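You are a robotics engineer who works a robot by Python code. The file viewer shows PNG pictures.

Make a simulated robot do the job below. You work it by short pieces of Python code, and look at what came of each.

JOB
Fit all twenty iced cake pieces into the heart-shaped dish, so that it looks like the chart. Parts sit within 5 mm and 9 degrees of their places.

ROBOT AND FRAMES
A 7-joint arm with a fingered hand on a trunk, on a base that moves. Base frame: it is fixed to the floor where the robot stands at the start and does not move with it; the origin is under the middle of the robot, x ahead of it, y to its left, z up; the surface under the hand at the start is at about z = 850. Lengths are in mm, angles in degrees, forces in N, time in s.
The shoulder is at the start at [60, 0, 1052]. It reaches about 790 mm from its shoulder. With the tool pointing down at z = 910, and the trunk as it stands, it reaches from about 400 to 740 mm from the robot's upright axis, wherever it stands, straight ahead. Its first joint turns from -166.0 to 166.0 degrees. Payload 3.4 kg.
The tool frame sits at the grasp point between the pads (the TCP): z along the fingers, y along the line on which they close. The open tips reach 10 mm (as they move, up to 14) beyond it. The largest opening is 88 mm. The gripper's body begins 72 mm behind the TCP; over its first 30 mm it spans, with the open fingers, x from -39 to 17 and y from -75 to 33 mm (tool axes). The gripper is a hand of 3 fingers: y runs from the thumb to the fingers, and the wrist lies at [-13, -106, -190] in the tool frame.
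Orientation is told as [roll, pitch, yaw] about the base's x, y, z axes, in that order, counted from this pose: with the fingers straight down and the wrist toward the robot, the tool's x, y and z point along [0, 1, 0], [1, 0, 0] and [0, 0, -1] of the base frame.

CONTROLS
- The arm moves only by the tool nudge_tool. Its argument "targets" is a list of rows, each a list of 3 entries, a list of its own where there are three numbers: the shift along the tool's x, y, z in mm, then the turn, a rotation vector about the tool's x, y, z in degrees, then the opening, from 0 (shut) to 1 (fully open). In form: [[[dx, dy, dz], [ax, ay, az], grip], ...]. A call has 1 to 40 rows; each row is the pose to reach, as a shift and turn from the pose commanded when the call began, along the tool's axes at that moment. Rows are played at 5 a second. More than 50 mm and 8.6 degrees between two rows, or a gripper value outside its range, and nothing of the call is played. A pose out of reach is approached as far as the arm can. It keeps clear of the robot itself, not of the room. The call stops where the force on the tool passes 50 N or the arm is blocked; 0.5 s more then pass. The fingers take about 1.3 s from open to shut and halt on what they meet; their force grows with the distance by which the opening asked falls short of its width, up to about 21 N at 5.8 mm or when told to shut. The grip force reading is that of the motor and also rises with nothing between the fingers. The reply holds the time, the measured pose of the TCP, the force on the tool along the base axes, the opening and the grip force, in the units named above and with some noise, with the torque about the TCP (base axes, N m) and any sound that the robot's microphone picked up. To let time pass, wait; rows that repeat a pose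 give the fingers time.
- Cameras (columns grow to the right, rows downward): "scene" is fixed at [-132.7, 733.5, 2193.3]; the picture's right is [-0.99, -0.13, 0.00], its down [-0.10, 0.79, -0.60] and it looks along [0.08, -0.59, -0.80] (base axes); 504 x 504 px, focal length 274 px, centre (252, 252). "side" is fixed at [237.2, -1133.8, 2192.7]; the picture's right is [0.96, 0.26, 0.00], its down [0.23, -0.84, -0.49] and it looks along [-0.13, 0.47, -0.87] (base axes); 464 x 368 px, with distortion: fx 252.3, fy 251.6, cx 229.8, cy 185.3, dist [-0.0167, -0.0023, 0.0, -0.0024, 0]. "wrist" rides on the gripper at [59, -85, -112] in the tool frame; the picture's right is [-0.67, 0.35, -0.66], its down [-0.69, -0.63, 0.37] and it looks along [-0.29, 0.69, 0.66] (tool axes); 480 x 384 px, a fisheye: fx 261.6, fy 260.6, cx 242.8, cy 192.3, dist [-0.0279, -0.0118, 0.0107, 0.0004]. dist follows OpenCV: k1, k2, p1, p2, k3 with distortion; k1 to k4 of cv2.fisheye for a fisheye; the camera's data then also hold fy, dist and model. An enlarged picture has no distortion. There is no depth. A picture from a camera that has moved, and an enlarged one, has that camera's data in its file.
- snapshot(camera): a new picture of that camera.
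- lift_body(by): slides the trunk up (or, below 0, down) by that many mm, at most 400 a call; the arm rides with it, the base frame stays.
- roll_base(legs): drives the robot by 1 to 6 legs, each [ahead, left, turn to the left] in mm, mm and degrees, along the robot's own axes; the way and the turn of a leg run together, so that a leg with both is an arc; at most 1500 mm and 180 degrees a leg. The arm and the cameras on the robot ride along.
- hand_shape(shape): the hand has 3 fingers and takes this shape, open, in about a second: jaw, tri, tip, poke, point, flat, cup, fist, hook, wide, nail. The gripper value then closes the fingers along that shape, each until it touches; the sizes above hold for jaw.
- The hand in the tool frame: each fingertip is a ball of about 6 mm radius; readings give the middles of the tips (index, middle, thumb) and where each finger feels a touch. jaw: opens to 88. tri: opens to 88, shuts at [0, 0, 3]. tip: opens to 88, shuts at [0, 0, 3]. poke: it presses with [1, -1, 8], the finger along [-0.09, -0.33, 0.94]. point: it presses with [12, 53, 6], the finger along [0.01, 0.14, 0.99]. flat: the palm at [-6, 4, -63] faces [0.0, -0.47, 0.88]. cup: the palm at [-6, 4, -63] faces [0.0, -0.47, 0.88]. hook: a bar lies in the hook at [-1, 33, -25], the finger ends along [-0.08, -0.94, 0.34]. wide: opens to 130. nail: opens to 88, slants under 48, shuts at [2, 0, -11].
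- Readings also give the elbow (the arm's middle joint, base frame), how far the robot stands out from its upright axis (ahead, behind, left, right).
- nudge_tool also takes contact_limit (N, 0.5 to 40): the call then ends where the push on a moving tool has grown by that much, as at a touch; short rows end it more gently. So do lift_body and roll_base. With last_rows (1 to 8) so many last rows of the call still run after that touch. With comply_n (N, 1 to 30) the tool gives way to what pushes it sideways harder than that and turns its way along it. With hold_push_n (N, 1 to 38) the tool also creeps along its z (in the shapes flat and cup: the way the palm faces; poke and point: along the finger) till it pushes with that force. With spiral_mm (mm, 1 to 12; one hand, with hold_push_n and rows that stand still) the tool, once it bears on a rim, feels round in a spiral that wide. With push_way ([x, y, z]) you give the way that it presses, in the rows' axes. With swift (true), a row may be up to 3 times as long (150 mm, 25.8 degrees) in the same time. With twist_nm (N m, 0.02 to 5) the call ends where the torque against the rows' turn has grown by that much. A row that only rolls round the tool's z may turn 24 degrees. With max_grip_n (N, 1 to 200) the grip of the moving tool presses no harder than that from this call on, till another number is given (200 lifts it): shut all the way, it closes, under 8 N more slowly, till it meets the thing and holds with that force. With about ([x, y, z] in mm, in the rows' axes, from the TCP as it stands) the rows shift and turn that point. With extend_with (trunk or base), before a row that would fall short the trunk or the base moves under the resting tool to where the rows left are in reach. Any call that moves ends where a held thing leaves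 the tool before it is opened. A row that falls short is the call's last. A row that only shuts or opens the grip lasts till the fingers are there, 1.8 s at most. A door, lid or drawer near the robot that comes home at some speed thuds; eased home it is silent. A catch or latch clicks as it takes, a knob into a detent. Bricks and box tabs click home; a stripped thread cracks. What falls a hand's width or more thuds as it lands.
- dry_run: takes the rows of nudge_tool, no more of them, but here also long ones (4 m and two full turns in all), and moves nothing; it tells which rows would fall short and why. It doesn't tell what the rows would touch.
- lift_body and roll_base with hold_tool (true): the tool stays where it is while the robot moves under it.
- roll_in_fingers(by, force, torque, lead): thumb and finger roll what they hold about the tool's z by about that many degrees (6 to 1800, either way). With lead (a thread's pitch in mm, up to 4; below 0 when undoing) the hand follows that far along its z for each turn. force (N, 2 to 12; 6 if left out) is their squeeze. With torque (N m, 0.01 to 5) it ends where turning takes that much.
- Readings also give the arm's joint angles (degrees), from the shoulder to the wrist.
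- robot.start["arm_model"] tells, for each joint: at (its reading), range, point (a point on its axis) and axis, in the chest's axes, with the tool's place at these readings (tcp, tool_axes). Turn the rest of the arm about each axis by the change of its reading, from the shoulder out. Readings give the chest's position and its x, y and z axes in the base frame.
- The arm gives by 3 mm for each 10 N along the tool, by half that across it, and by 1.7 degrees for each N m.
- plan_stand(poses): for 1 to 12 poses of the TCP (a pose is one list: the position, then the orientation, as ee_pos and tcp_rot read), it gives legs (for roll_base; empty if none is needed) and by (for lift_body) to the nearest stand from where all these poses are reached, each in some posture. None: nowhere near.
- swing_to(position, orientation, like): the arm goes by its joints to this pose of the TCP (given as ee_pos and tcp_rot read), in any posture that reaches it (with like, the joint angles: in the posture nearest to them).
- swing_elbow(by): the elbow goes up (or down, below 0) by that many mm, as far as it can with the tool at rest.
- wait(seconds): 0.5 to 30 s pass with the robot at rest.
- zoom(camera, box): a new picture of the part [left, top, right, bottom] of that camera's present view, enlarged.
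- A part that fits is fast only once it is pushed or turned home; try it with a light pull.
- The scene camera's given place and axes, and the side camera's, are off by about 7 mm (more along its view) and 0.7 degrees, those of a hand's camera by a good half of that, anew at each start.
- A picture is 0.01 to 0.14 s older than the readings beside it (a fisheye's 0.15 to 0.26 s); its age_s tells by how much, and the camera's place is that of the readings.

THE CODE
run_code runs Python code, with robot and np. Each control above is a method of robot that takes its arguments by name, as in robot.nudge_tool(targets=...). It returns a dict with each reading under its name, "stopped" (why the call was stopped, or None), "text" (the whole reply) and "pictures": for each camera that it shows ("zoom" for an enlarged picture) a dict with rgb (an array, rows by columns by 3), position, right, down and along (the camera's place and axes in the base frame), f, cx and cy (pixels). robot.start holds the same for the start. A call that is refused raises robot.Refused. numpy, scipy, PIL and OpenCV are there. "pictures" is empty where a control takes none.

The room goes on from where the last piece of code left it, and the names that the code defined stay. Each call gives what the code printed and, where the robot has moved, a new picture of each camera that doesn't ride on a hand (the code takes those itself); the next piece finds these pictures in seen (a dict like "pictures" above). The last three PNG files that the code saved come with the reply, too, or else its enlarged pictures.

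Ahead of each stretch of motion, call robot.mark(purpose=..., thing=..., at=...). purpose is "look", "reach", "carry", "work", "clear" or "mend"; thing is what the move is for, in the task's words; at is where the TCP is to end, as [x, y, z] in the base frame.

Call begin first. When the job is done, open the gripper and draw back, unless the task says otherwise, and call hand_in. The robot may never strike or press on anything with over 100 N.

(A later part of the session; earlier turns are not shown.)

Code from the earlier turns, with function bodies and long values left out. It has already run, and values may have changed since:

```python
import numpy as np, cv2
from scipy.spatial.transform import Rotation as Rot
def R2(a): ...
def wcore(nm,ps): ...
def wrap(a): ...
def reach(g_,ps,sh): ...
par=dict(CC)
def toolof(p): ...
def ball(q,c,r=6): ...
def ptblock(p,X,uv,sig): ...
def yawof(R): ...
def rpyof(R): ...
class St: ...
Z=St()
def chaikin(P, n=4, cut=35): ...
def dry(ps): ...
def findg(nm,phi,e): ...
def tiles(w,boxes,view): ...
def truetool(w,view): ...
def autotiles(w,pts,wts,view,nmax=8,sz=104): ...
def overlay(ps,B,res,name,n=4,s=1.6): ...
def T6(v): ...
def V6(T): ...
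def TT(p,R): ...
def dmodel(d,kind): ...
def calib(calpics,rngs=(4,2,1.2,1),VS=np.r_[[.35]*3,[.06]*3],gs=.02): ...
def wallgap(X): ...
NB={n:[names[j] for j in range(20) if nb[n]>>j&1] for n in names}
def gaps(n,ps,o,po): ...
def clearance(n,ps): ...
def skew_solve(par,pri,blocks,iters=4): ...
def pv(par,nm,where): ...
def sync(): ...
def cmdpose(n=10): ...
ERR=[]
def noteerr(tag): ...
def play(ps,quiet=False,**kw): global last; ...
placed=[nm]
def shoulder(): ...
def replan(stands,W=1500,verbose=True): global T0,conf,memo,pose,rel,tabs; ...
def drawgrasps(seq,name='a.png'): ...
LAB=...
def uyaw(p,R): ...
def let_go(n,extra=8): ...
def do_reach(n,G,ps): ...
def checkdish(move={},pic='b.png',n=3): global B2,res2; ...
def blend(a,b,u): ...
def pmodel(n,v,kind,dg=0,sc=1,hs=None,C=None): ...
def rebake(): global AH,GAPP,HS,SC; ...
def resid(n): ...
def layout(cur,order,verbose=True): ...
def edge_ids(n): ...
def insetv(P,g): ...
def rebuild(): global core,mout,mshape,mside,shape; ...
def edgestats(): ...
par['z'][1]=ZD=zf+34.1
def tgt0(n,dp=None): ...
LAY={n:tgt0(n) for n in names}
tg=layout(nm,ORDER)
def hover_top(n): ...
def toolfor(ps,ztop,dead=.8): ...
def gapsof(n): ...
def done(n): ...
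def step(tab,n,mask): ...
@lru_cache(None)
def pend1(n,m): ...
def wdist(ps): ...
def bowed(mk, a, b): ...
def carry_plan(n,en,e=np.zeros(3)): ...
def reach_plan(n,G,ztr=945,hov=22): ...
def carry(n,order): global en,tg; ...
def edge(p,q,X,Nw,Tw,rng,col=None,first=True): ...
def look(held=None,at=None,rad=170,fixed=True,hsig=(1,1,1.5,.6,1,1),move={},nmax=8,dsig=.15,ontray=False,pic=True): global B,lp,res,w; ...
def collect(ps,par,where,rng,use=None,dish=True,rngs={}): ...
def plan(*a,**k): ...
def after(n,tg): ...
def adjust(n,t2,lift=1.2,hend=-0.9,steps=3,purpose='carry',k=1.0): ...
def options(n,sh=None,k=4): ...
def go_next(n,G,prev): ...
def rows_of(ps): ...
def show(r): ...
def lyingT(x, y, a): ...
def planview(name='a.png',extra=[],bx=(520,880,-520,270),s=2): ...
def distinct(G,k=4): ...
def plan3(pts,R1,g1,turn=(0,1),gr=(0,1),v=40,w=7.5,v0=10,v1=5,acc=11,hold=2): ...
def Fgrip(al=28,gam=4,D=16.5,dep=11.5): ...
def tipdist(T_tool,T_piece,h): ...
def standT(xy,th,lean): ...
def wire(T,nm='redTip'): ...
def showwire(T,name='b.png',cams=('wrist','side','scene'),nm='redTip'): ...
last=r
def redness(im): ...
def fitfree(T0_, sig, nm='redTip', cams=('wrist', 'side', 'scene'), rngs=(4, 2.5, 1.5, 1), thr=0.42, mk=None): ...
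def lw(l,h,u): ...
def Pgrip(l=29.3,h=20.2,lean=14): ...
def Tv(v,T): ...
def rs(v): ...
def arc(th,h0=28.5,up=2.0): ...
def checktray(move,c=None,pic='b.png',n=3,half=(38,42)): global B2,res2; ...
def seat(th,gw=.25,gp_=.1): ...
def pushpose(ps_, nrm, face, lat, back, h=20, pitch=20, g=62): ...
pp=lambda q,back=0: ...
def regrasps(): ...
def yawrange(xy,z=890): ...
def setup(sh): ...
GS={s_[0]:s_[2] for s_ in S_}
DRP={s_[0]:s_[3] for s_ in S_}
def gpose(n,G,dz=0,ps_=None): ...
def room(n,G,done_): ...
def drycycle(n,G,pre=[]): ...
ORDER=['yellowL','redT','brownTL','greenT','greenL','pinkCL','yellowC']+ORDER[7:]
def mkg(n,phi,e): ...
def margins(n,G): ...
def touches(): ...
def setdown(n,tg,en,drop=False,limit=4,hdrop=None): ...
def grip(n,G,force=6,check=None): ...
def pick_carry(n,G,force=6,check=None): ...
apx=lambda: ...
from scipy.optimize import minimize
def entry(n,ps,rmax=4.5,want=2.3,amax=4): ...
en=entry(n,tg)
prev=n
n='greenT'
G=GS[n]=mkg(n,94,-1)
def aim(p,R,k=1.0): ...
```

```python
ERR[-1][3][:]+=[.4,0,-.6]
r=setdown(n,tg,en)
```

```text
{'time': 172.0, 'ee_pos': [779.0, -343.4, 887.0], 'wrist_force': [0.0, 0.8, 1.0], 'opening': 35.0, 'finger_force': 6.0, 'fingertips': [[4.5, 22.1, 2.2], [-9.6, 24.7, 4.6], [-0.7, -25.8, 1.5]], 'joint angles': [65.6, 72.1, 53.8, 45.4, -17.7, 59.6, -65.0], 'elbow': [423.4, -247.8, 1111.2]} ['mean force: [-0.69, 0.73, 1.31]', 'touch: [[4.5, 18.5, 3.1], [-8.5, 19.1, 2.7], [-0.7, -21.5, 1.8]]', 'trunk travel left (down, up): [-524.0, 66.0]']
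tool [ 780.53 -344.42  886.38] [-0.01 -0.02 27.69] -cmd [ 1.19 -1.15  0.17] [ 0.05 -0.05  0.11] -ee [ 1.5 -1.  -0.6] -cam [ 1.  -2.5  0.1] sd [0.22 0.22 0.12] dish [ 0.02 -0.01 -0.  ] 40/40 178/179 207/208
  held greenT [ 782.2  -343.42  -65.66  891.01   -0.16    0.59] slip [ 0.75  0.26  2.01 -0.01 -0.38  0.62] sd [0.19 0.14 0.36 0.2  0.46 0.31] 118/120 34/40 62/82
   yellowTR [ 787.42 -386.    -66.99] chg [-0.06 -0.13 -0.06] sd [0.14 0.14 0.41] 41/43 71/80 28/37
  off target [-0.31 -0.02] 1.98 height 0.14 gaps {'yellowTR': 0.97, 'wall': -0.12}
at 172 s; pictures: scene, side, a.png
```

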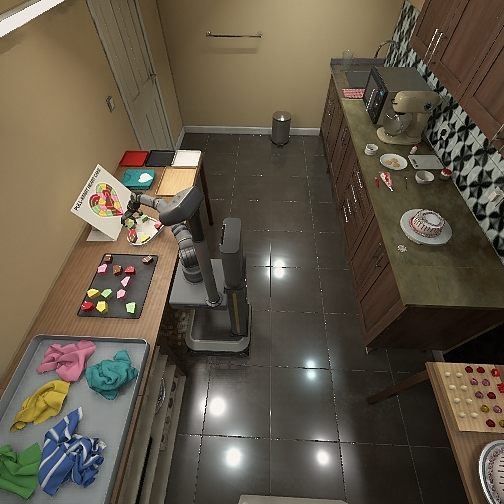

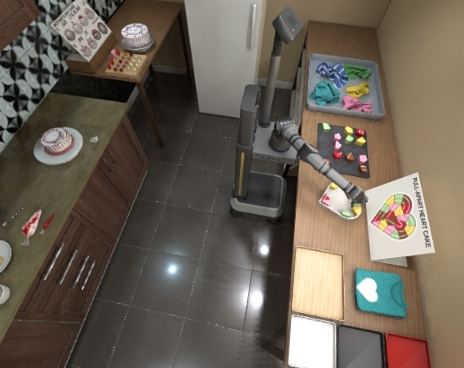

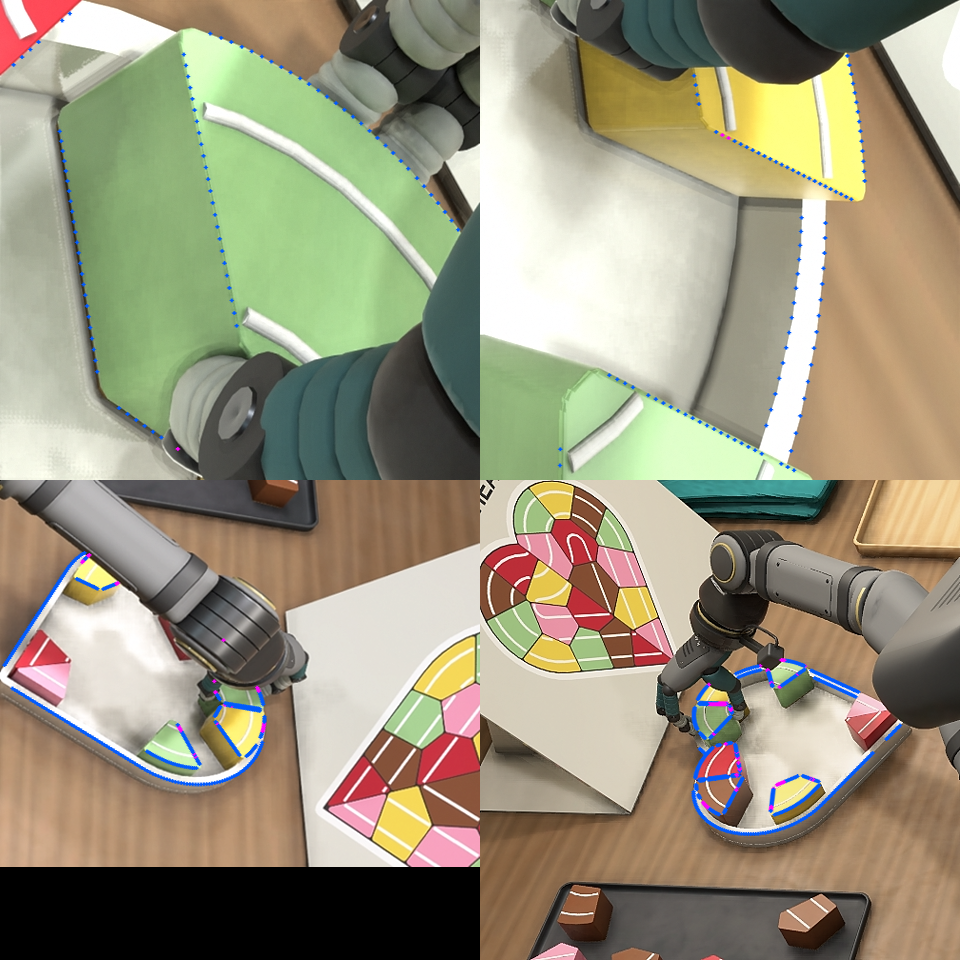

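```python
done(n);prev=n;n='greenL'
for phi in (316,318,320):
    for e in (4,5.5,7): G=mkg(n,phi,e);print(G.round(1),margins(n,G),room(n,G,placed))
G=GS[n]=mkg(n,318,6);print(room(n,G,placed),drycycle(n,G))
print(go_next(n,G,prev))
```

```text
[  0.  316.    4.   -1.6  55.1   0.   -0.   -0.  -11.7] [[-12.0, 12.0], [-0.5, 12.0], [-12.0, 3.5]] ({}, {'yellowL': -0.5, 'brownTL': 3.3})
[  0.  316.    5.5  -1.7  55.3   0.   -0.   -0.  -10.1] [[-12.0, 12.0], [-2.0, 12.0], [-12.0, 2.0]] ({}, {'yellowL': 0.8, 'brownTL': 2.1})
[  0.  316.    7.   -1.8  55.6   0.   -0.   -0.   -8.6] [[-12.0, 12.0], [-3.5, 12.0], [-12.0, 0.5]] ({}, {'yellowL': 2.1, 'brownTL': 1.1})
[  0.  318.    4.   -1.3  54.8   0.5  -2.   -2.   -9.7] [[-12.0, 12.0], [-1.5, 12.0], [-12.0, 4.5]] ({}, {'yellowL': 0.6, 'brownTL': 4.2})
[  0.  318.    5.5  -1.4  55.1   0.5  -2.   -2.   -9.7] [[-12.0, 12.0], [-3.0, 12.0], [-12.0, 3.0]] ({}, {'yellowL': 1.9, 'brownTL': 3.1})
[  0.  318.    7.   -1.5  55.4   0.5  -2.   -2.   -7.4] [[-12.0, 12.0], [-4.5, 12.0], [-12.0, 1.5]] ({}, {'yellowL': 3.2, 'brownTL': 2.0})
[  0.  320.    4.   -1.1  54.6   1.   -4.   -4.   -9.8] [[-12.0, 12.0], [-3.0, 12.0], [-12.0, 6.0]] ({}, {'yellowL': 1.7, 'brownTL': 5.2})
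[  0.  320.    5.5  -1.1  54.9   1.   -4.   -4.   -7.7] [[-12.0, 12.0], [-4.5, 12.0], [-12.0, 4.5]] ({}, {'yellowL': 3.0, 'brownTL': 4.0})
[  0.  320.    7.   -1.2  55.2   1.   -4.   -4.   -7.7] [[-12.0, 11.0], [-6.0, 12.0], [-12.0, 3.0]] ({}, {'yellowL': 4.3, 'brownTL': 2.8})
({}, {'yellowL': 2.4, 'brownTL': 2.7}) every row is in reach
{'time': 178.3, 'ee_pos': [554.7, 203.1, 904.3], 'wrist_force': [-0.6, -0.1, 0.5], 'opening': 64.5, 'finger_force': 0.0, 'fingertips': [[5.5, 38.2, 2.7], [-9.3, 38.3, 3.2], [0.1, -38.8, 1.8]], 'joint angles': [49.0, 34.8, 77.8, 127.6, -6.0, 23.6, -55.5], 'elbow': [411.7, -124.1, 1263.3]} ['mean force: [0.12, 0.13, -0.27]', 'trunk travel left (down, up): [-524.0, 66.0]']
tool [555.25 203.48 905.04] [-0.04  0.06 85.35] -cmd [ 1.81  0.29 -1.52] [-0.04  0.06  0.01] -ee [0.5 0.4 0.7] -cam [ 1.1  0.4 -0. ] sd [0.21 0.32 0.27] dish [0. 0. 0.] 0/0 0/0 0/0
   greenL [561.33 203.39 127.71] chg [0.07 0.13 0.37] sd [0.14 0.15 0.24] 131/137 66/82 72/89
dish [-0.01  0.    0.01]
   yellowTR [ 787.2  -386.08  -67.07] chg [-0.22 -0.08 -0.09] sd [0.14 0.15 0.49] 143 95% clear -0.04 off [ 0.6 -0.4 -0.3]
   greenT [ 781.8  -343.5   -66.29] chg [-0.4  -0.08 -0.63] sd [0.14 0.16 0.45] 163 92% clear 0.50 off [ 0.  -0.2  0.5]
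{'yellowTR': 1.12, 'wall': 0.5}
True
at 178 s; pictures: scene, side, a.png, b.png
```

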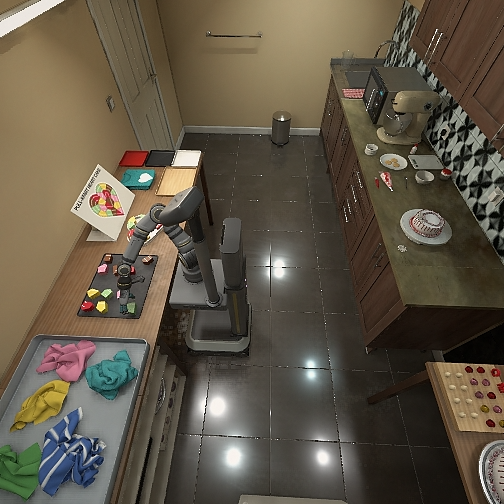

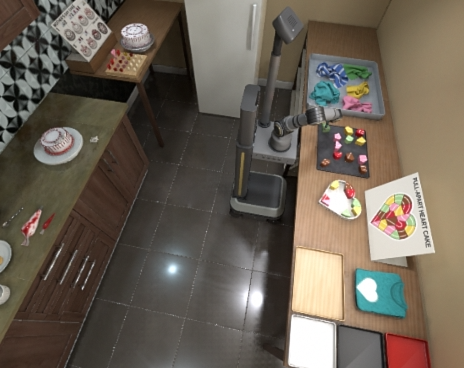

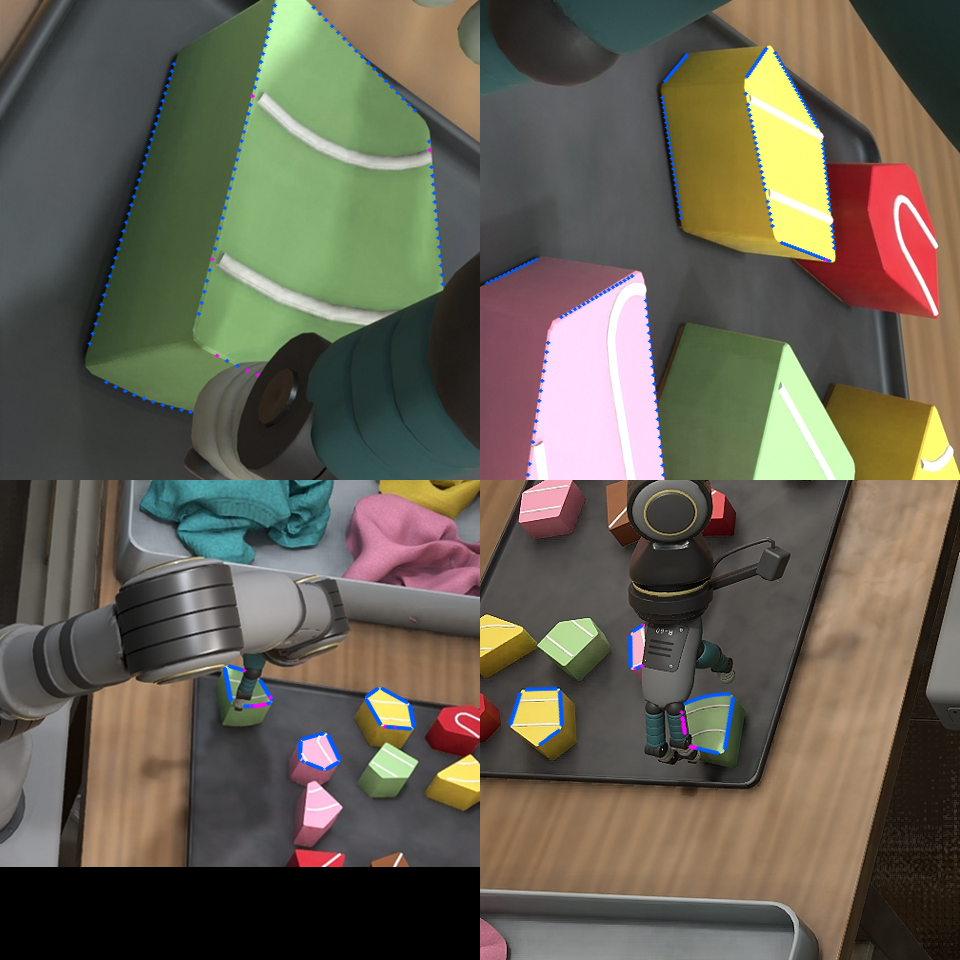

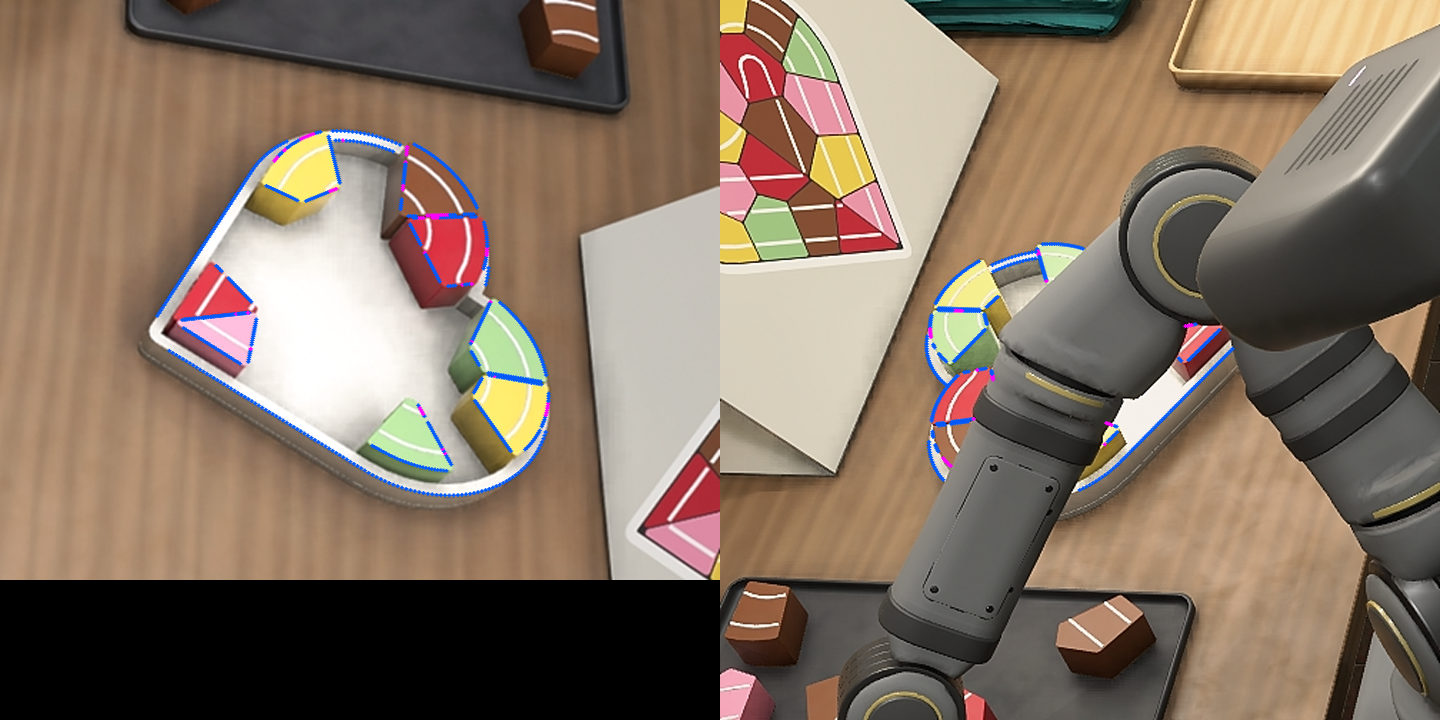

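```python
def clear2(n,ps,wall=True):
    g=[gaps(n,ps,o,par[o]).min() for o in placed if o!=n and np.linalg.norm(par[o][:2]-ps[:2])<90]+([wallgap(wcore(n,ps)).min()-2+.3] if wall else [])
    return min(g+[9])
def entry(n,ps,rmax=4.5,want=2.3,amax=4,wall=True):
    def f(v):
        r_=np.hypot(v[0],v[1]);return -(min(clear2(n,ps+v,wall),want)-.05*r_-.05*abs(v[2])-max(0,r_-rmax)-max(0,abs(v[2])-amax))
    st=sorted((np.r_[R2(a)@[r_,0],t] for r_ in (0,1.5,3.5) for a in (range(0,360,45) if r_ else [0]) for t in (-2.5,0,2.5)),key=f)[:3]
    return ps+min((minimize(f,s,method='Nelder-Mead',options=dict(initial_simplex=s+np.r_[np.zeros((1,3)),np.eye(3)*.8],xatol=.03,fatol=.005)) for s in st),key=lambda o:o.fun).x
def entries(n,tg):
    e2=entry(n,tg);e1=e2
    if clear2(n,e2,False)<1.5:
        c=entry(n,tg,wall=False,rmax=5,want=1.8)
        if clear2(n,c,False)>clear2(n,e2,False)+.3: e1=c
    print('  entry',(e1-tg).round(2),'clear %.2f'%clear2(n,e1,False),'then',(e2-tg).round(2),'clear %.2f'%clear2(n,e2));return e1,e2
def carry(n,order):
    global tg,en,en2
    tg=layout(n,order);en,en2=entries(n,tg)
    ps=carry_plan(n,en,np.array([1.3,-1.1,.4]));low=toolfor(tg,ZD)
    d=dry(ps+[(low[0],ps[-1][1],0.0)])
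    if 'every' not in d: print(d);return False
    robot.mark(purpose='carry',thing=LAB[n],at=low[0].round().tolist())
    r=play(ps)
    if r['stopped']: return False
    look(n,hsig=(1.5,1.5,2.5,1,1.5,1.5),move={o:(.3,.3,.7) for o in NB[n] if o in placed});noteerr('hover')
    print('  off entry',(par[n][:2]-en[:2]).round(2),wrap(par[n][2]-en[2]).round(2),'height',round(par[n][3]-ZD,1));return True
G=GS[n]=mkg(n,319.5,6)
print(pick_carry(n,G))
```

```text
{'time': 181.3, 'ee_pos': [553.8, 203.0, 884.4], 'wrist_force': [-0.3, 0.6, 0.1], 'opening': 50.2, 'finger_force': 6.1, 'fingertips': [[4.6, 31.1, 3.5], [-8.8, 30.1, 3.3], [-0.7, -32.4, 2.1]], 'joint angles': [45.0, 37.8, 73.1, 127.4, -8.4, 21.8, -57.3], 'elbow': [422.9, -123.3, 1251.3]} ['mean force: [0.04, 0.31, 0.13]', 'touch: [[6.1, 26.7, 4.3], [-9.5, 26.6, 2.8], [0.6, -27.4, 2.8]]', 'trunk travel left (down, up): [-524.0, 66.0]']
tool [555.61 203.54 884.72] [-0.17  0.12 87.34] -cmd [ 2.22  0.49 -1.12] [-0.2   0.16  0.14] -ee [1.8 0.5 0.3] -cam [1.2 0.5 0.3] sd [0.23 0.35 0.31] dish [0. 0. 0.] 0/0 0/0 0/0
   greenL [560.93 204.07 126.66 888.86   0.11  -0.26] chg [-0.4   0.68 -1.05 -0.    0.11 -0.26] sd [0.18 0.19 0.32 0.18 0.38 0.26] 97/98 32/49 53/62
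  err [ 2.22  0.49 -1.12] in hand [-5.3  0.8 -4.1] planned [-6.   1.2 -4.3] turn 1.2
target greenL [ 694.15 -235.73  -67.44] off nominal [-0.13 -0.   -0.64] {'brownTL': 1.39, 'yellowL': 1.44, 'wall': 0.56} max off 1.1
  least gap at insertion: {'greenL': 0.6, 'pinkCL': 0.5, 'yellowC': 0.5, 'greenLL': 0.4, 'brownLL': 0.2, 'brownR': 0.5, 'redC': 1.0, 'pinkR': -0.0, 'brownC': 0.6, 'pinkT': 0.8, 'redU': 1.1, 'yellowLR': 0.7}
  entry [-0.27  2.46 -0.08] clear 1.80 then [ 0.07 -0.53 -0.09] clear 1.35
{'time': 187.4, 'ee_pos': [696.6, -233.6, 925.5], 'wrist_force': [0.3, -0.2, -0.1], 'opening': 48.4, 'finger_force': 5.8, 'fingertips': [[4.6, 31.1, 3.5], [-8.8, 30.1, 3.3], [0.5, -32.2, 1.6]], 'joint angles': [153.0, -51.0, 117.2, 90.0, 7.9, 59.4, 84.4], 'elbow': [470.1, 43.4, 1205.5]} ['mean force: [0.29, -0.06, -0.64]', 'touch: [[6.1, 26.7, 4.0], [-8.5, 26.2, 3.0], [-0.1, -26.4, 2.9]]', 'trunk travel left (down, up): [-524.0, 66.0]']
tool [ 698.21 -232.59  926.41] [  -0.03   -0.02 -106.87] -cmd [0.32 0.35 0.54] [-0.03 -0.02 -0.04] -ee [1.6 1.  0.9] -cam [-0.3 -0.4  1. ] sd [0.19 0.18 0.14] dish [-0.06 -0.08  0.  ] 287/289 118/118 150/150
  held greenL [ 694.5  -232.56  -68.65  929.31    0.95    2.16] slip [ 1.57 -0.77 -1.1  -1.23  1.17  1.98] sd [0.1  0.18 0.23 0.17 0.41 0.2 ] 214/229 32/55 34/62
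   brownTL [ 733.11 -241.45  -67.56] chg [-0.04 -0.09 -0.02] sd [0.11 0.1  0.16] 219/219 42/50 0/0
   yellowL [ 653.48 -249.8   -66.62] chg [ 0.03 -0.   -0.01] sd [0.14 0.15 0.44] 0/0 70/80 43/62
  off entry [0.62 0.7 ] -1.13 height 38.4
True
at 187 s; pictures: scene, side, a.png
```

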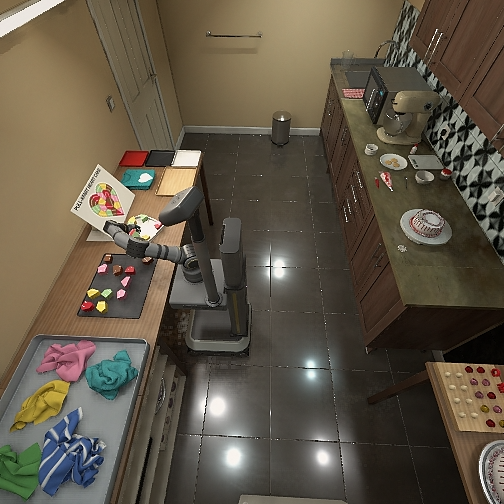

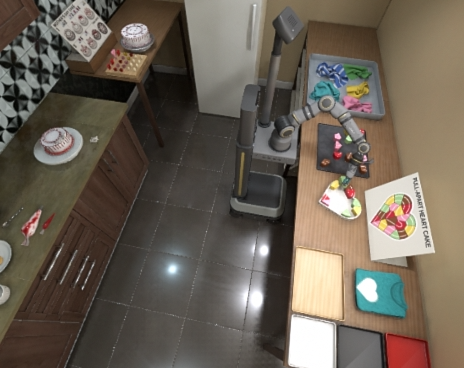

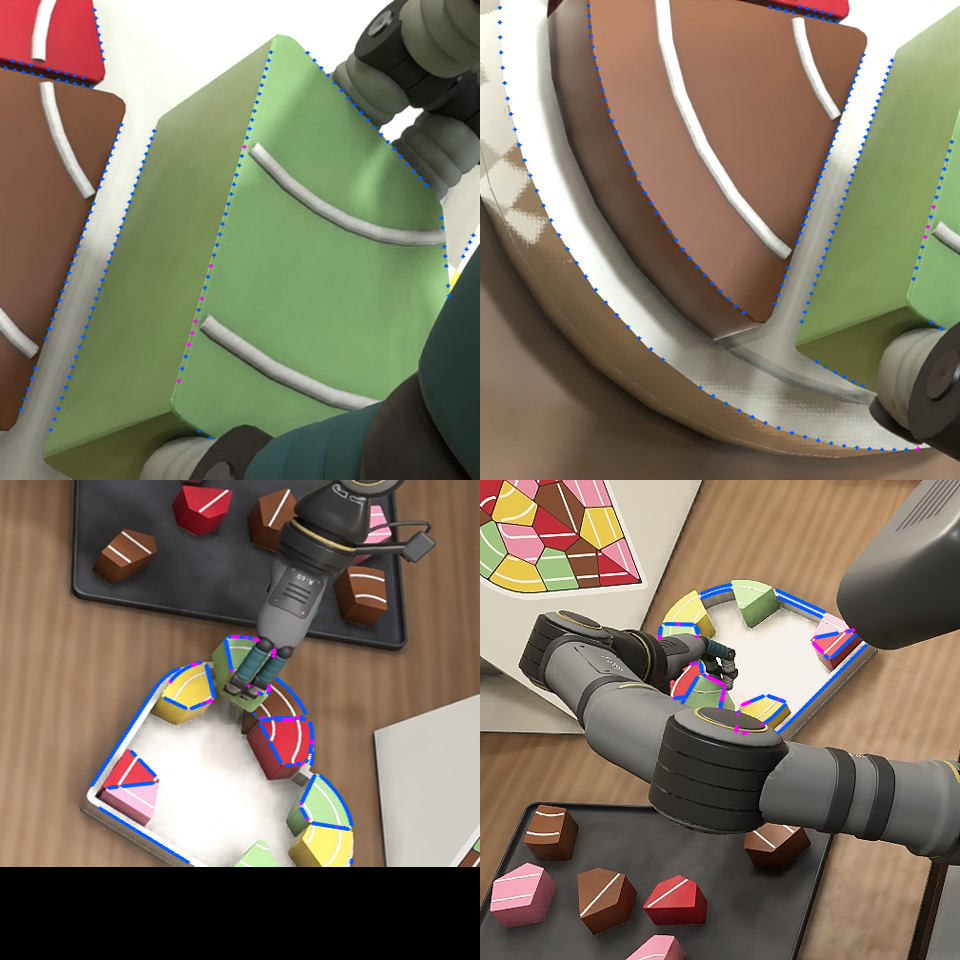

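```python
def setdown(n,tg,drop=False,limit=4,hdrop=None,dead=.6):
    if hdrop is None: hdrop=-Z.inhand[2,3]+3+6+1.6
    h0=par[n][3]-ZD;now=par[n][:3].copy();now[2]=tg[2]+wrap(now[2]-tg[2]);hend=hdrop if drop else -0.7
    high=hover_top(n)>ZD+30;top=35.5 if high else 18.;seq=[]
    if h0>top+1: seq=[(now+.8*(en-now),h0-.2*(h0-top)),(en,h0-.55*(h0-top)),(en,top-1)];h=top-1
    else: h=h0
    slide=np.linalg.norm((en2-tg)[:2])>.8
    if h>24:
        two=np.linalg.norm(en-en2)>.3
        seq+=[(en,min(h-2,30.5)),(en+.5*(en2-en),26),(en2,22),(en2,18.5)] if two else [(en,h+(18.5-h)*u) for u in (.3,.65,1)];h=18.5
    if drop:
        seq+=[(en2,min(h,16)),(en2+.7*(tg-en2),hend+1)]
    else:
        hs=hend+(6 if slide else 1.5);k=max(1,int(np.ceil((h-hs)/5)));seq+=[(en2 if slide else en2+(tg-en2)*(i+1)/k,h+(hs-h)*(i+1)/k) for i in range(k)]
        if slide: seq+=[(en2+.6*(tg-en2),hend+4.2),(tg,hend+3),(tg,hend+1.4)]
    seq+=[(tg,hend)]*3
    ps=[aim(*toolfor(a,ZD+b,dead))+(0.0,) for a,b in seq]
    d=dry(ps)
    if 'every' not in d: print(d);return None
    robot.mark(purpose='carry',thing=LAB[n],at=ps[-1][0].round().tolist())
    r=play(ps,contact_limit=limit)
    after(n,tg);return r
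ERR[-1][3][:]+=[-.2,.5,0]
r=setdown(n,tg)
```

```text
{'time': 190.4, 'ee_pos': [699.2, -236.7, 886.7], 'wrist_force': [0.5, 1.1, 1.6], 'opening': 48.2, 'finger_force': 6.1, 'fingertips': [[4.7, 31.3, 3.5], [-8.8, 30.1, 3.3], [0.5, -32.2, 1.6]], 'joint angles': [153.1, -54.7, 119.0, 93.2, 10.3, 52.1, 85.8], 'elbow': [480.2, 51.1, 1188.5]} ['mean force: [-0.87, 0.35, 0.39]', 'touch: [[4.8, 27.1, 3.0], [-8.5, 26.0, 3.0], [0.2, -26.7, 2.2]]', 'trunk travel left (down, up): [-524.0, 66.0]']
tool [ 699.72 -236.09  887.37] [   1.97   -0.4  -105.78] -cmd [ 2.29 -0.26  0.64] [ 0.23 -0.2  -0.15] -ee [0.5 0.6 0.7] -cam [ 0.6 -0.7 -0.7] sd [0.16 0.17 0.18] dish [0.04 0.   0.01] 203/208 118/118 177/193
  held greenL [ 696.05 -235.7   -67.56  891.02    0.32    0.15] slip [ 0.13  0.38 -0.    0.88  0.33 -0.21] sd [0.12 0.2  0.3  0.18 0.43 0.36] 111/113 43/48 52/59
   brownTL [ 733.49 -241.63  -67.71] chg [ 0.38 -0.18 -0.15] sd [0.11 0.11 0.2 ] 165/165 48/58 25/31
   yellowL [ 653.5  -249.78  -66.59] chg [0.02 0.02 0.03] sd [0.13 0.16 0.46] 3/4 66/80 73/83
  off target [1.9  0.03] -0.13 height 0.16 gaps {'brownTL': -0.16, 'yellowL': 3.2, 'wall': 0.35}
at 190 s; pictures: scene, side, a.png
```

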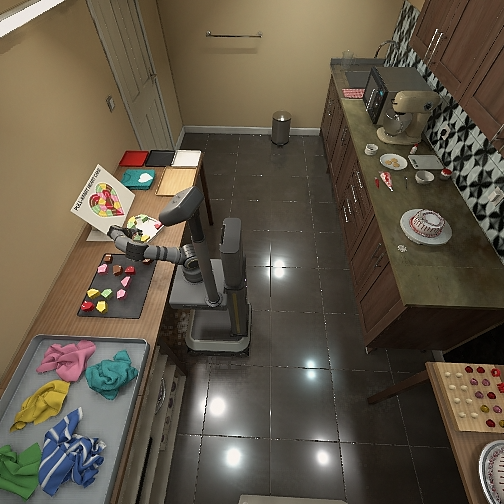

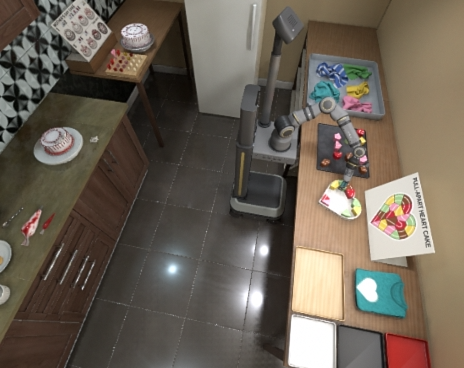

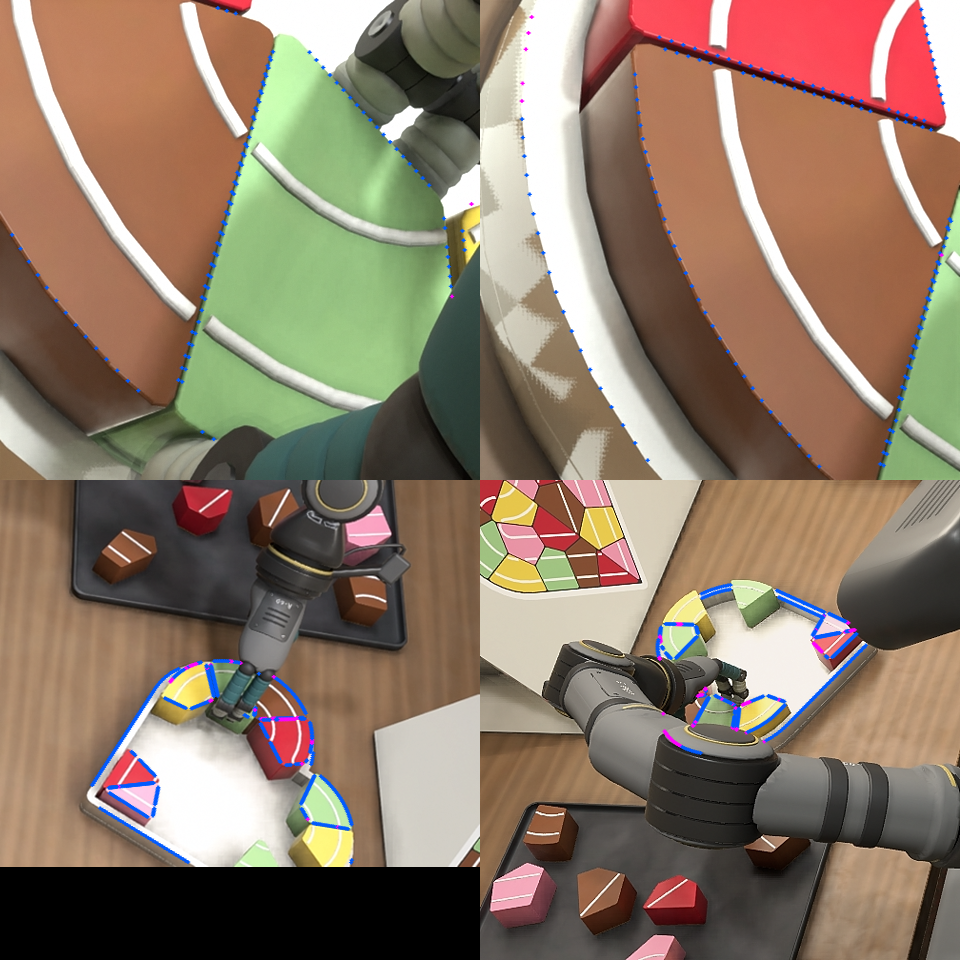

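```python
done(n);prev=n;layout('pinkCL',ORDER)
n='pinkCL'
for phi in (318,321,324,327):
    for e in (-1,1,3): G=mkg(n,phi,e);print(G.round(1),margins(n,G))
G=GS[n];print(G.round(1),room(n,G,placed),drycycle(n,G))
print(dry(reach_plan(n,G)))
```

```text
target pinkCL [ 680.87 -280.97  -67.73] off nominal [ 0.16  1.11 -0.95] {'greenL': 0.66, 'yellowL': 0.74} max off 1.1
  least gap at insertion: {'pinkCL': 0.7, 'yellowC': 0.3, 'greenLL': 0.5, 'brownLL': 0.3, 'brownR': 0.5, 'redC': 0.9, 'pinkR': -0.0, 'brownC': 0.7, 'pinkT': 0.8, 'redU': 1.0, 'yellowLR': 0.8}
[  0.  318.   -1.    0.9  44.   -1.5  12.4 -23.6   2. ] [[-9.0, 10.5], [0.0, 0.0], [-7.5, 12.0]]
[  0.  318.    1.    1.   43.9  -2.5  12.4  -8.4   2. ] [[-11.0, 8.5], [0.0, 0.0], [-9.5, 12.0]]
[  0.  318.    3.    0.9  43.7  -3.   12.4   5.3   2. ] [[-12.0, 6.5], [0.0, 0.0], [-11.5, 12.0]]
[  0.  321.   -1.    0.8  44.1  -1.5   9.4 -14.6   5. ] [[-11.0, 9.0], [0.0, 0.0], [-6.0, 12.0]]
[  0.  321.    1.    0.9  43.9  -2.2   9.4  -0.1   5. ] [[-12.0, 7.0], [0.0, 0.0], [-8.0, 12.0]]
[  0.  321.    3.    0.9  43.5  -2.3   9.4   9.4   5. ] [[-12.0, 5.0], [-0.5, 12.0], [-10.0, 12.0]]
[  0.  324.   -1.    0.7  44.2  -1.3   6.4  -6.2   8. ] [[-12.0, 7.5], [0.0, 0.0], [-4.5, 12.0]]
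[  0.  324.    1.    0.8  43.8  -1.6   6.4   5.9   8. ] [[-12.0, 5.5], [0.0, 12.0], [-6.5, 12.0]]
[  0.  324.    3.    0.8  43.3  -1.6   6.4   6.4   8. ] [[-12.0, 3.5], [-2.0, 12.0], [-8.5, 12.0]]
[  0.  327.   -1.    0.4  44.3  -0.8   3.4   0.2  11. ] [[-12.0, 6.0], [0.0, 0.0], [-3.0, 12.0]]
[  0.  327.    1.    0.6  43.8  -0.8   3.4   3.4  11. ] [[-12.0, 4.0], [-1.5, 12.0], [-5.0, 12.0]]
[  0.  327.    3.    0.7  43.3  -0.8   3.4   3.4  11. ] [[-12.0, 2.0], [-3.5, 12.0], [-7.0, 12.0]]
[ 17.2 324.    1.    0.8  43.8  -1.6   6.4   5.9   8. ] ({}, {'yellowL': 5.8, 'greenL': -18.3}) every row is in reach
every row is in reach
at 190 s; pictures: scene, side
```

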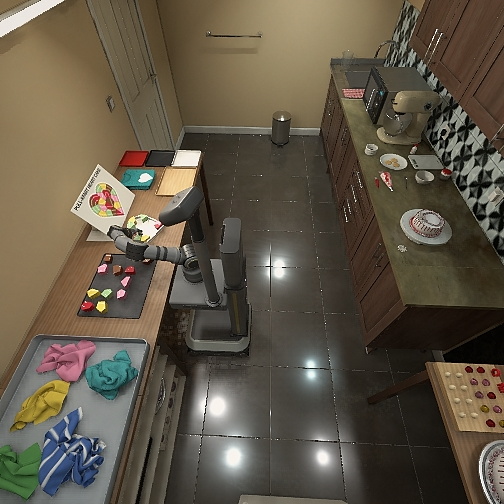

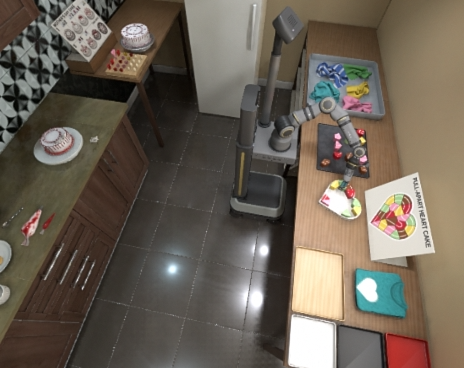

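```python
G=GS[n]=mkg(n,326,2.2);print(G.round(1),margins(n,G))
print(go_next(n,G,prev))
```

```text
[  0.  326.    2.2   0.7  43.5  -1.1   4.4   4.4  10. ] [[-12.0, 3.5], [-2.5, 12.0], [-6.5, 12.0]]
{'time': 194.9, 'ee_pos': [646.2, 133.7, 906.9], 'wrist_force': [0.7, 0.0, -0.2], 'opening': 53.5, 'finger_force': 0.0, 'fingertips': [[5.1, 32.9, 2.8], [-9.7, 32.1, 3.5], [0.0, -34.3, 1.3]], 'joint angles': [92.3, -38.1, 116.7, 111.6, -4.6, 44.0, 86.0], 'elbow': [299.9, 134.1, 1248.9]} ['mean force: [-0.19, 0.14, -0.41]', 'trunk travel left (down, up): [-524.0, 66.0]']
tool [647.54 135.05 910.19] [ -0.28  -0.07 -46.25] -cmd [1.89 1.15 2.23] [-0.28 -0.07 -0.01] -ee [1.3 1.4 3.3] -cam [0.1 0.2 1.5] sd [0.25 0.2  0.16] dish [0. 0. 0.] 0/0 0/0 0/0
   pinkCL [644.6  133.38 347.82] chg [-0.15 -0.16  0.06] sd [0.11 0.13 0.39] 117/134 72/83 35/41
dish [ 0.02  0.02 -0.  ]
   yellowL [ 653.55 -249.74  -66.53] chg [0.06 0.04 0.06] sd [0.13 0.15 0.44] 170 87% clear -0.01 off [-0.7  0.4  0.3]
   brownTL [ 733.27 -241.41  -67.52] chg [-0.22  0.22  0.19] sd [0.13 0.15 0.37] 165 87% clear -0.48 off [ 0.3  0.7 -0.7]
   greenL [ 696.14 -235.72  -67.66] chg [ 0.09 -0.02 -0.1 ] sd [0.12 0.14 0.35] 204 97% clear -0.48 off [ 1.9  0.1 -0.9]
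{'brownTL': -0.48, 'yellowL': 3.18, 'wall': 0.38}
True
at 195 s; pictures: scene, side, a.png, b.png
```

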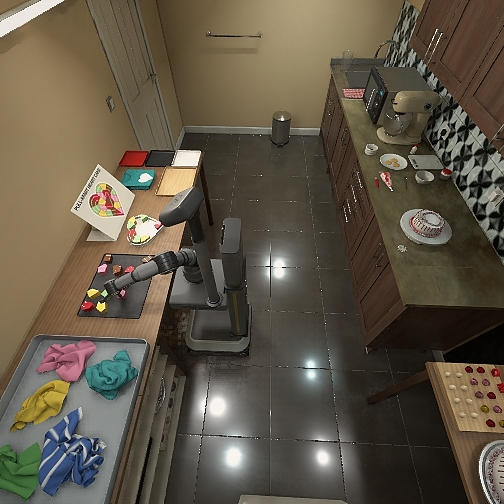

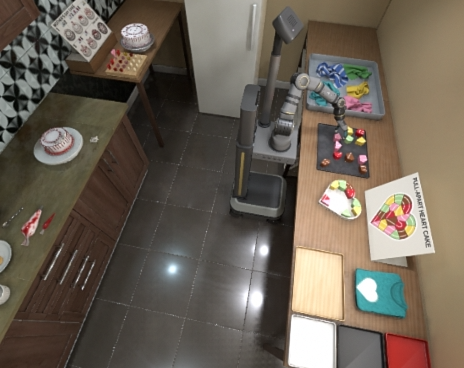

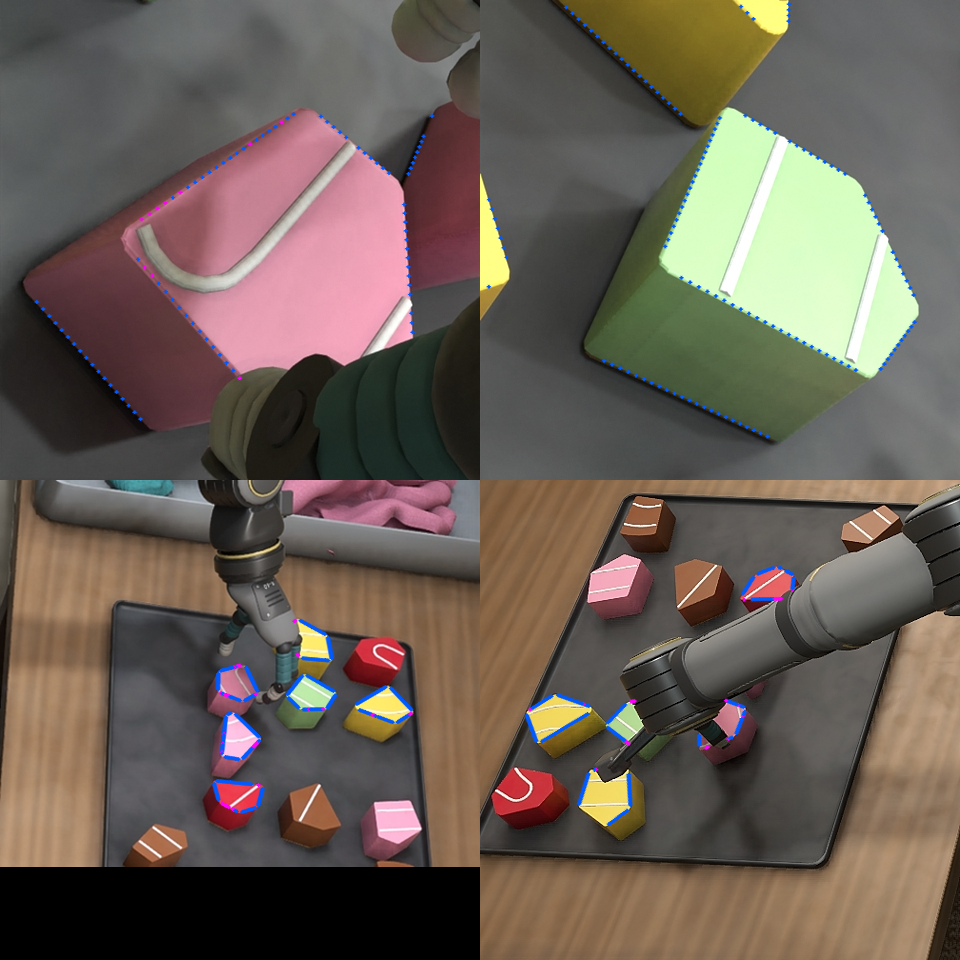

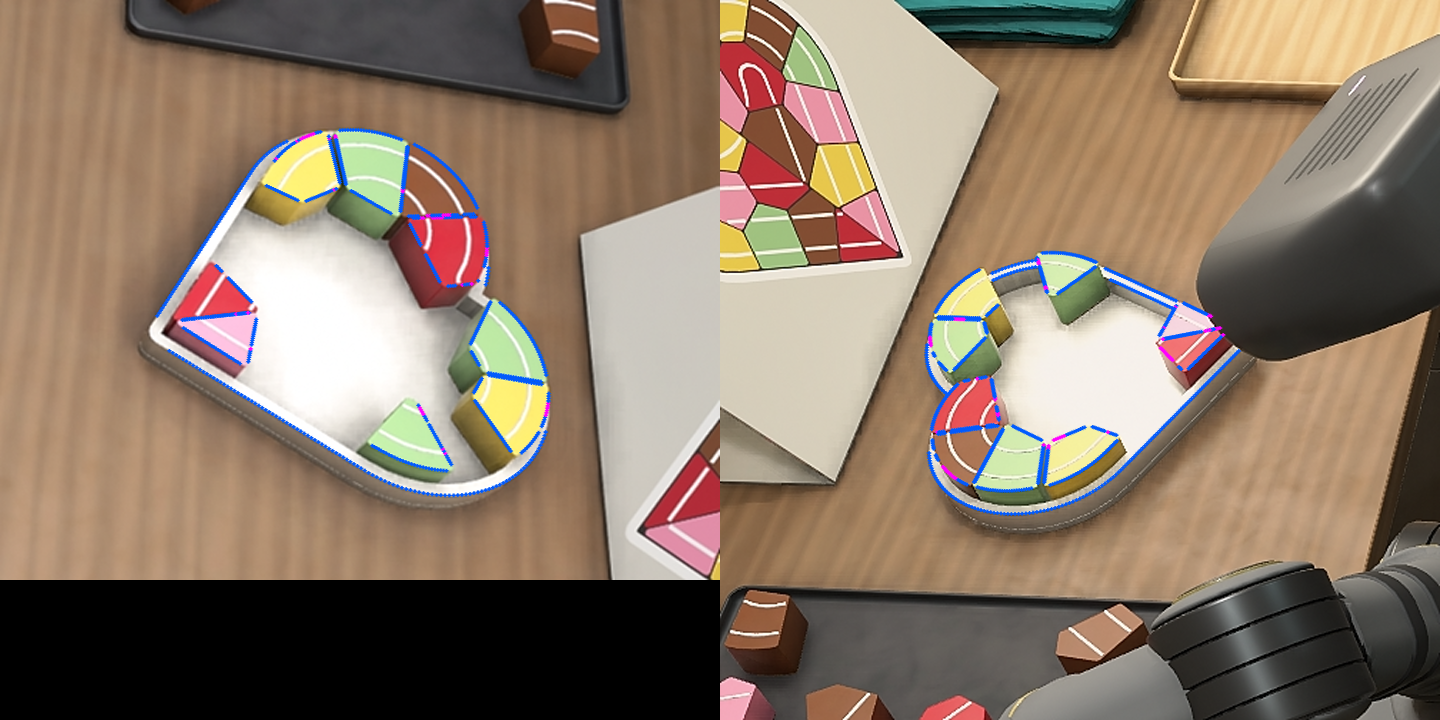

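```python
def settle(t=.5):
    global last
    last=robot.wait(seconds=t)
def carry(n,order):
    global tg,en,en2
    tg=layout(n,order);en,en2=entries(n,tg)
    ps=carry_plan(n,en,np.array([1.3,-.8,.4]));ps=ps+[ps[-1]];low=toolfor(tg,ZD+(12 if DRP[n] else 0))
    d=dry(ps+[(low[0],ps[-1][1],0.0)])
    if 'every' not in d: print(d);return False
    robot.mark(purpose='carry',thing=LAB[n],at=low[0].round().tolist())
    r=play(ps)
    if r['stopped']: return False
    look(n,hsig=(1.5,1.5,2.5,1,1.5,1.5),move={o:(.3,.3,.7) for o in NB[n] if o in placed});noteerr('hover')
    print('  off entry',(par[n][:2]-en[:2]).round(2),wrap(par[n][2]-en[2]).round(2),'height',round(par[n][3]-ZD,1),'depth',Z.inhand[2,3].round(1));return True
ERR[-1][3][2]=0.6
print(pick_carry(n,G,check=1.2))
```

```text
tool [647.25 133.25 888.21] [ -0.27  -0.09 -46.28] -cmd [1.92 0.32 2.25] [-0.44 -0.13 -0.11] -ee [0.  0.6 0.8] -cam [ 0.3 -0.7  0.6] sd [0.23 0.18 0.17] dish [0. 0. 0.] 0/0 0/0 0/0
   pinkCL [644.66 133.37 348.25] chg [ 0.07 -0.02  0.43] sd [0.12 0.14 0.42] 82/91 70/83 19/21
  before closing, off (tool axes) [ 0.43 -0.27  2.25]
{'time': 197.7, 'ee_pos': [647.0, 132.8, 887.4], 'wrist_force': [-0.4, 0.6, 0.7], 'opening': 39.6, 'finger_force': 6.0, 'fingertips': [[4.8, 25.1, 3.3], [-9.3, 26.4, 3.5], [-0.4, -26.3, 2.2]], 'joint angles': [93.8, -40.9, 118.8, 112.6, -2.8, 41.0, 86.5], 'elbow': [301.2, 144.9, 1238.4]} ['mean force: [0.01, -0.03, 0.19]', 'touch: [[5.3, 20.9, 3.0], [-8.9, 22.7, 3.1], [-1.7, -22.6, 1.8]]', 'trunk travel left (down, up): [-524.0, 66.0]']
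tool [647.16 133.18 886.74] [ -0.27  -0.07 -46.26] -cmd [1.83 0.25 0.78] [-0.44 -0.12 -0.08] -ee [ 0.2  0.4 -0.7] -cam [ 0.3 -0.8 -0.8] sd [0.24 0.18 0.17] dish [0. 0. 0.] 0/0 0/0 0/0
   pinkCL [644.9  132.73 347.93 888.86   0.34   0.23] chg [ 0.23 -0.64 -0.32  0.    0.34  0.23] sd [0.14 0.18 0.5  0.15 0.33 0.36] 76/81 50/81 16/18
  err [1.83 0.25 0.78] in hand [-2.  -1.2 -2.1] planned [-2.2 -0.7 -2.9] turn -0.2
target pinkCL [ 680.91 -280.95  -67.79] off nominal [ 0.17  1.12 -1.  ] {'greenL': 0.65, 'yellowL': 0.72} max off 1.1
  least gap at insertion: {'pinkCL': 0.7, 'yellowC': 0.3, 'greenLL': 0.5, 'brownLL': 0.3, 'brownR': 0.5, 'redC': 0.9, 'pinkR': -0.0, 'brownC': 0.7, 'pinkT': 0.7, 'redU': 1.0, 'yellowLR': 0.7}
  entry [ 0.21 -1.86  0.01] clear 2.30 then [ 0.21 -1.86  0.01] clear 2.30
{'time': 201.4, 'ee_pos': [680.8, -284.1, 927.2], 'wrist_force': [0.0, 0.7, -0.5], 'opening': 39.4, 'finger_force': 6.0, 'fingertips': [[4.7, 24.8, 2.9], [-9.3, 26.4, 3.5], [-1.2, -26.7, 1.6]], 'joint angles': [158.1, -48.3, 116.9, 93.6, 6.7, 51.1, 75.2], 'elbow': [470.1, 23.3, 1213.0]} ['mean force: [0.04, -0.28, -0.41]', 'touch: [[5.0, 20.7, 2.5], [-9.3, 21.5, 3.4], [-1.1, -21.3, 1.2]]', 'trunk travel left (down, up): [-524.0, 66.0]']
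tool [ 682.08 -284.06  927.7 ] [   0.06   -0.22 -101.83] -cmd [ 0.63 -0.43 -0.14] [ 0.06 -0.22  0.13] -ee [1.3 0.  0.5] -cam [-0.1 -0.3 -0.2] sd [0.15 0.16 0.07] dish [-0.13  0.02  0.02] 285/285 186/186 139/146
  held pinkCL [ 680.14 -282.76  -66.89  929.98   -0.17   -0.47] slip [-0.27 -0.32  0.76  0.17 -0.35 -0.02] sd [0.12 0.14 0.52 0.17 0.41 0.43] 95/99 29/33 45/67
   brownTL [ 733.57 -241.48  -67.48] chg [ 0.3  -0.08  0.04] sd [0.08 0.08 0.15] 139/139 29/42 0/0
   greenL [ 696.01 -235.79  -67.55] chg [-0.12 -0.07  0.11] sd [0.09 0.09 0.2 ] 224/226 23/31 0/0
   yellowL [ 653.11 -249.81  -66.67] chg [-0.44 -0.08 -0.15] sd [0.11 0.13 0.28] 81/93 39/57 10/18
  off entry [-0.97  0.04] 0.89 height 39.1 depth -2.3
True
at 201 s; pictures: scene, side, a.png
```

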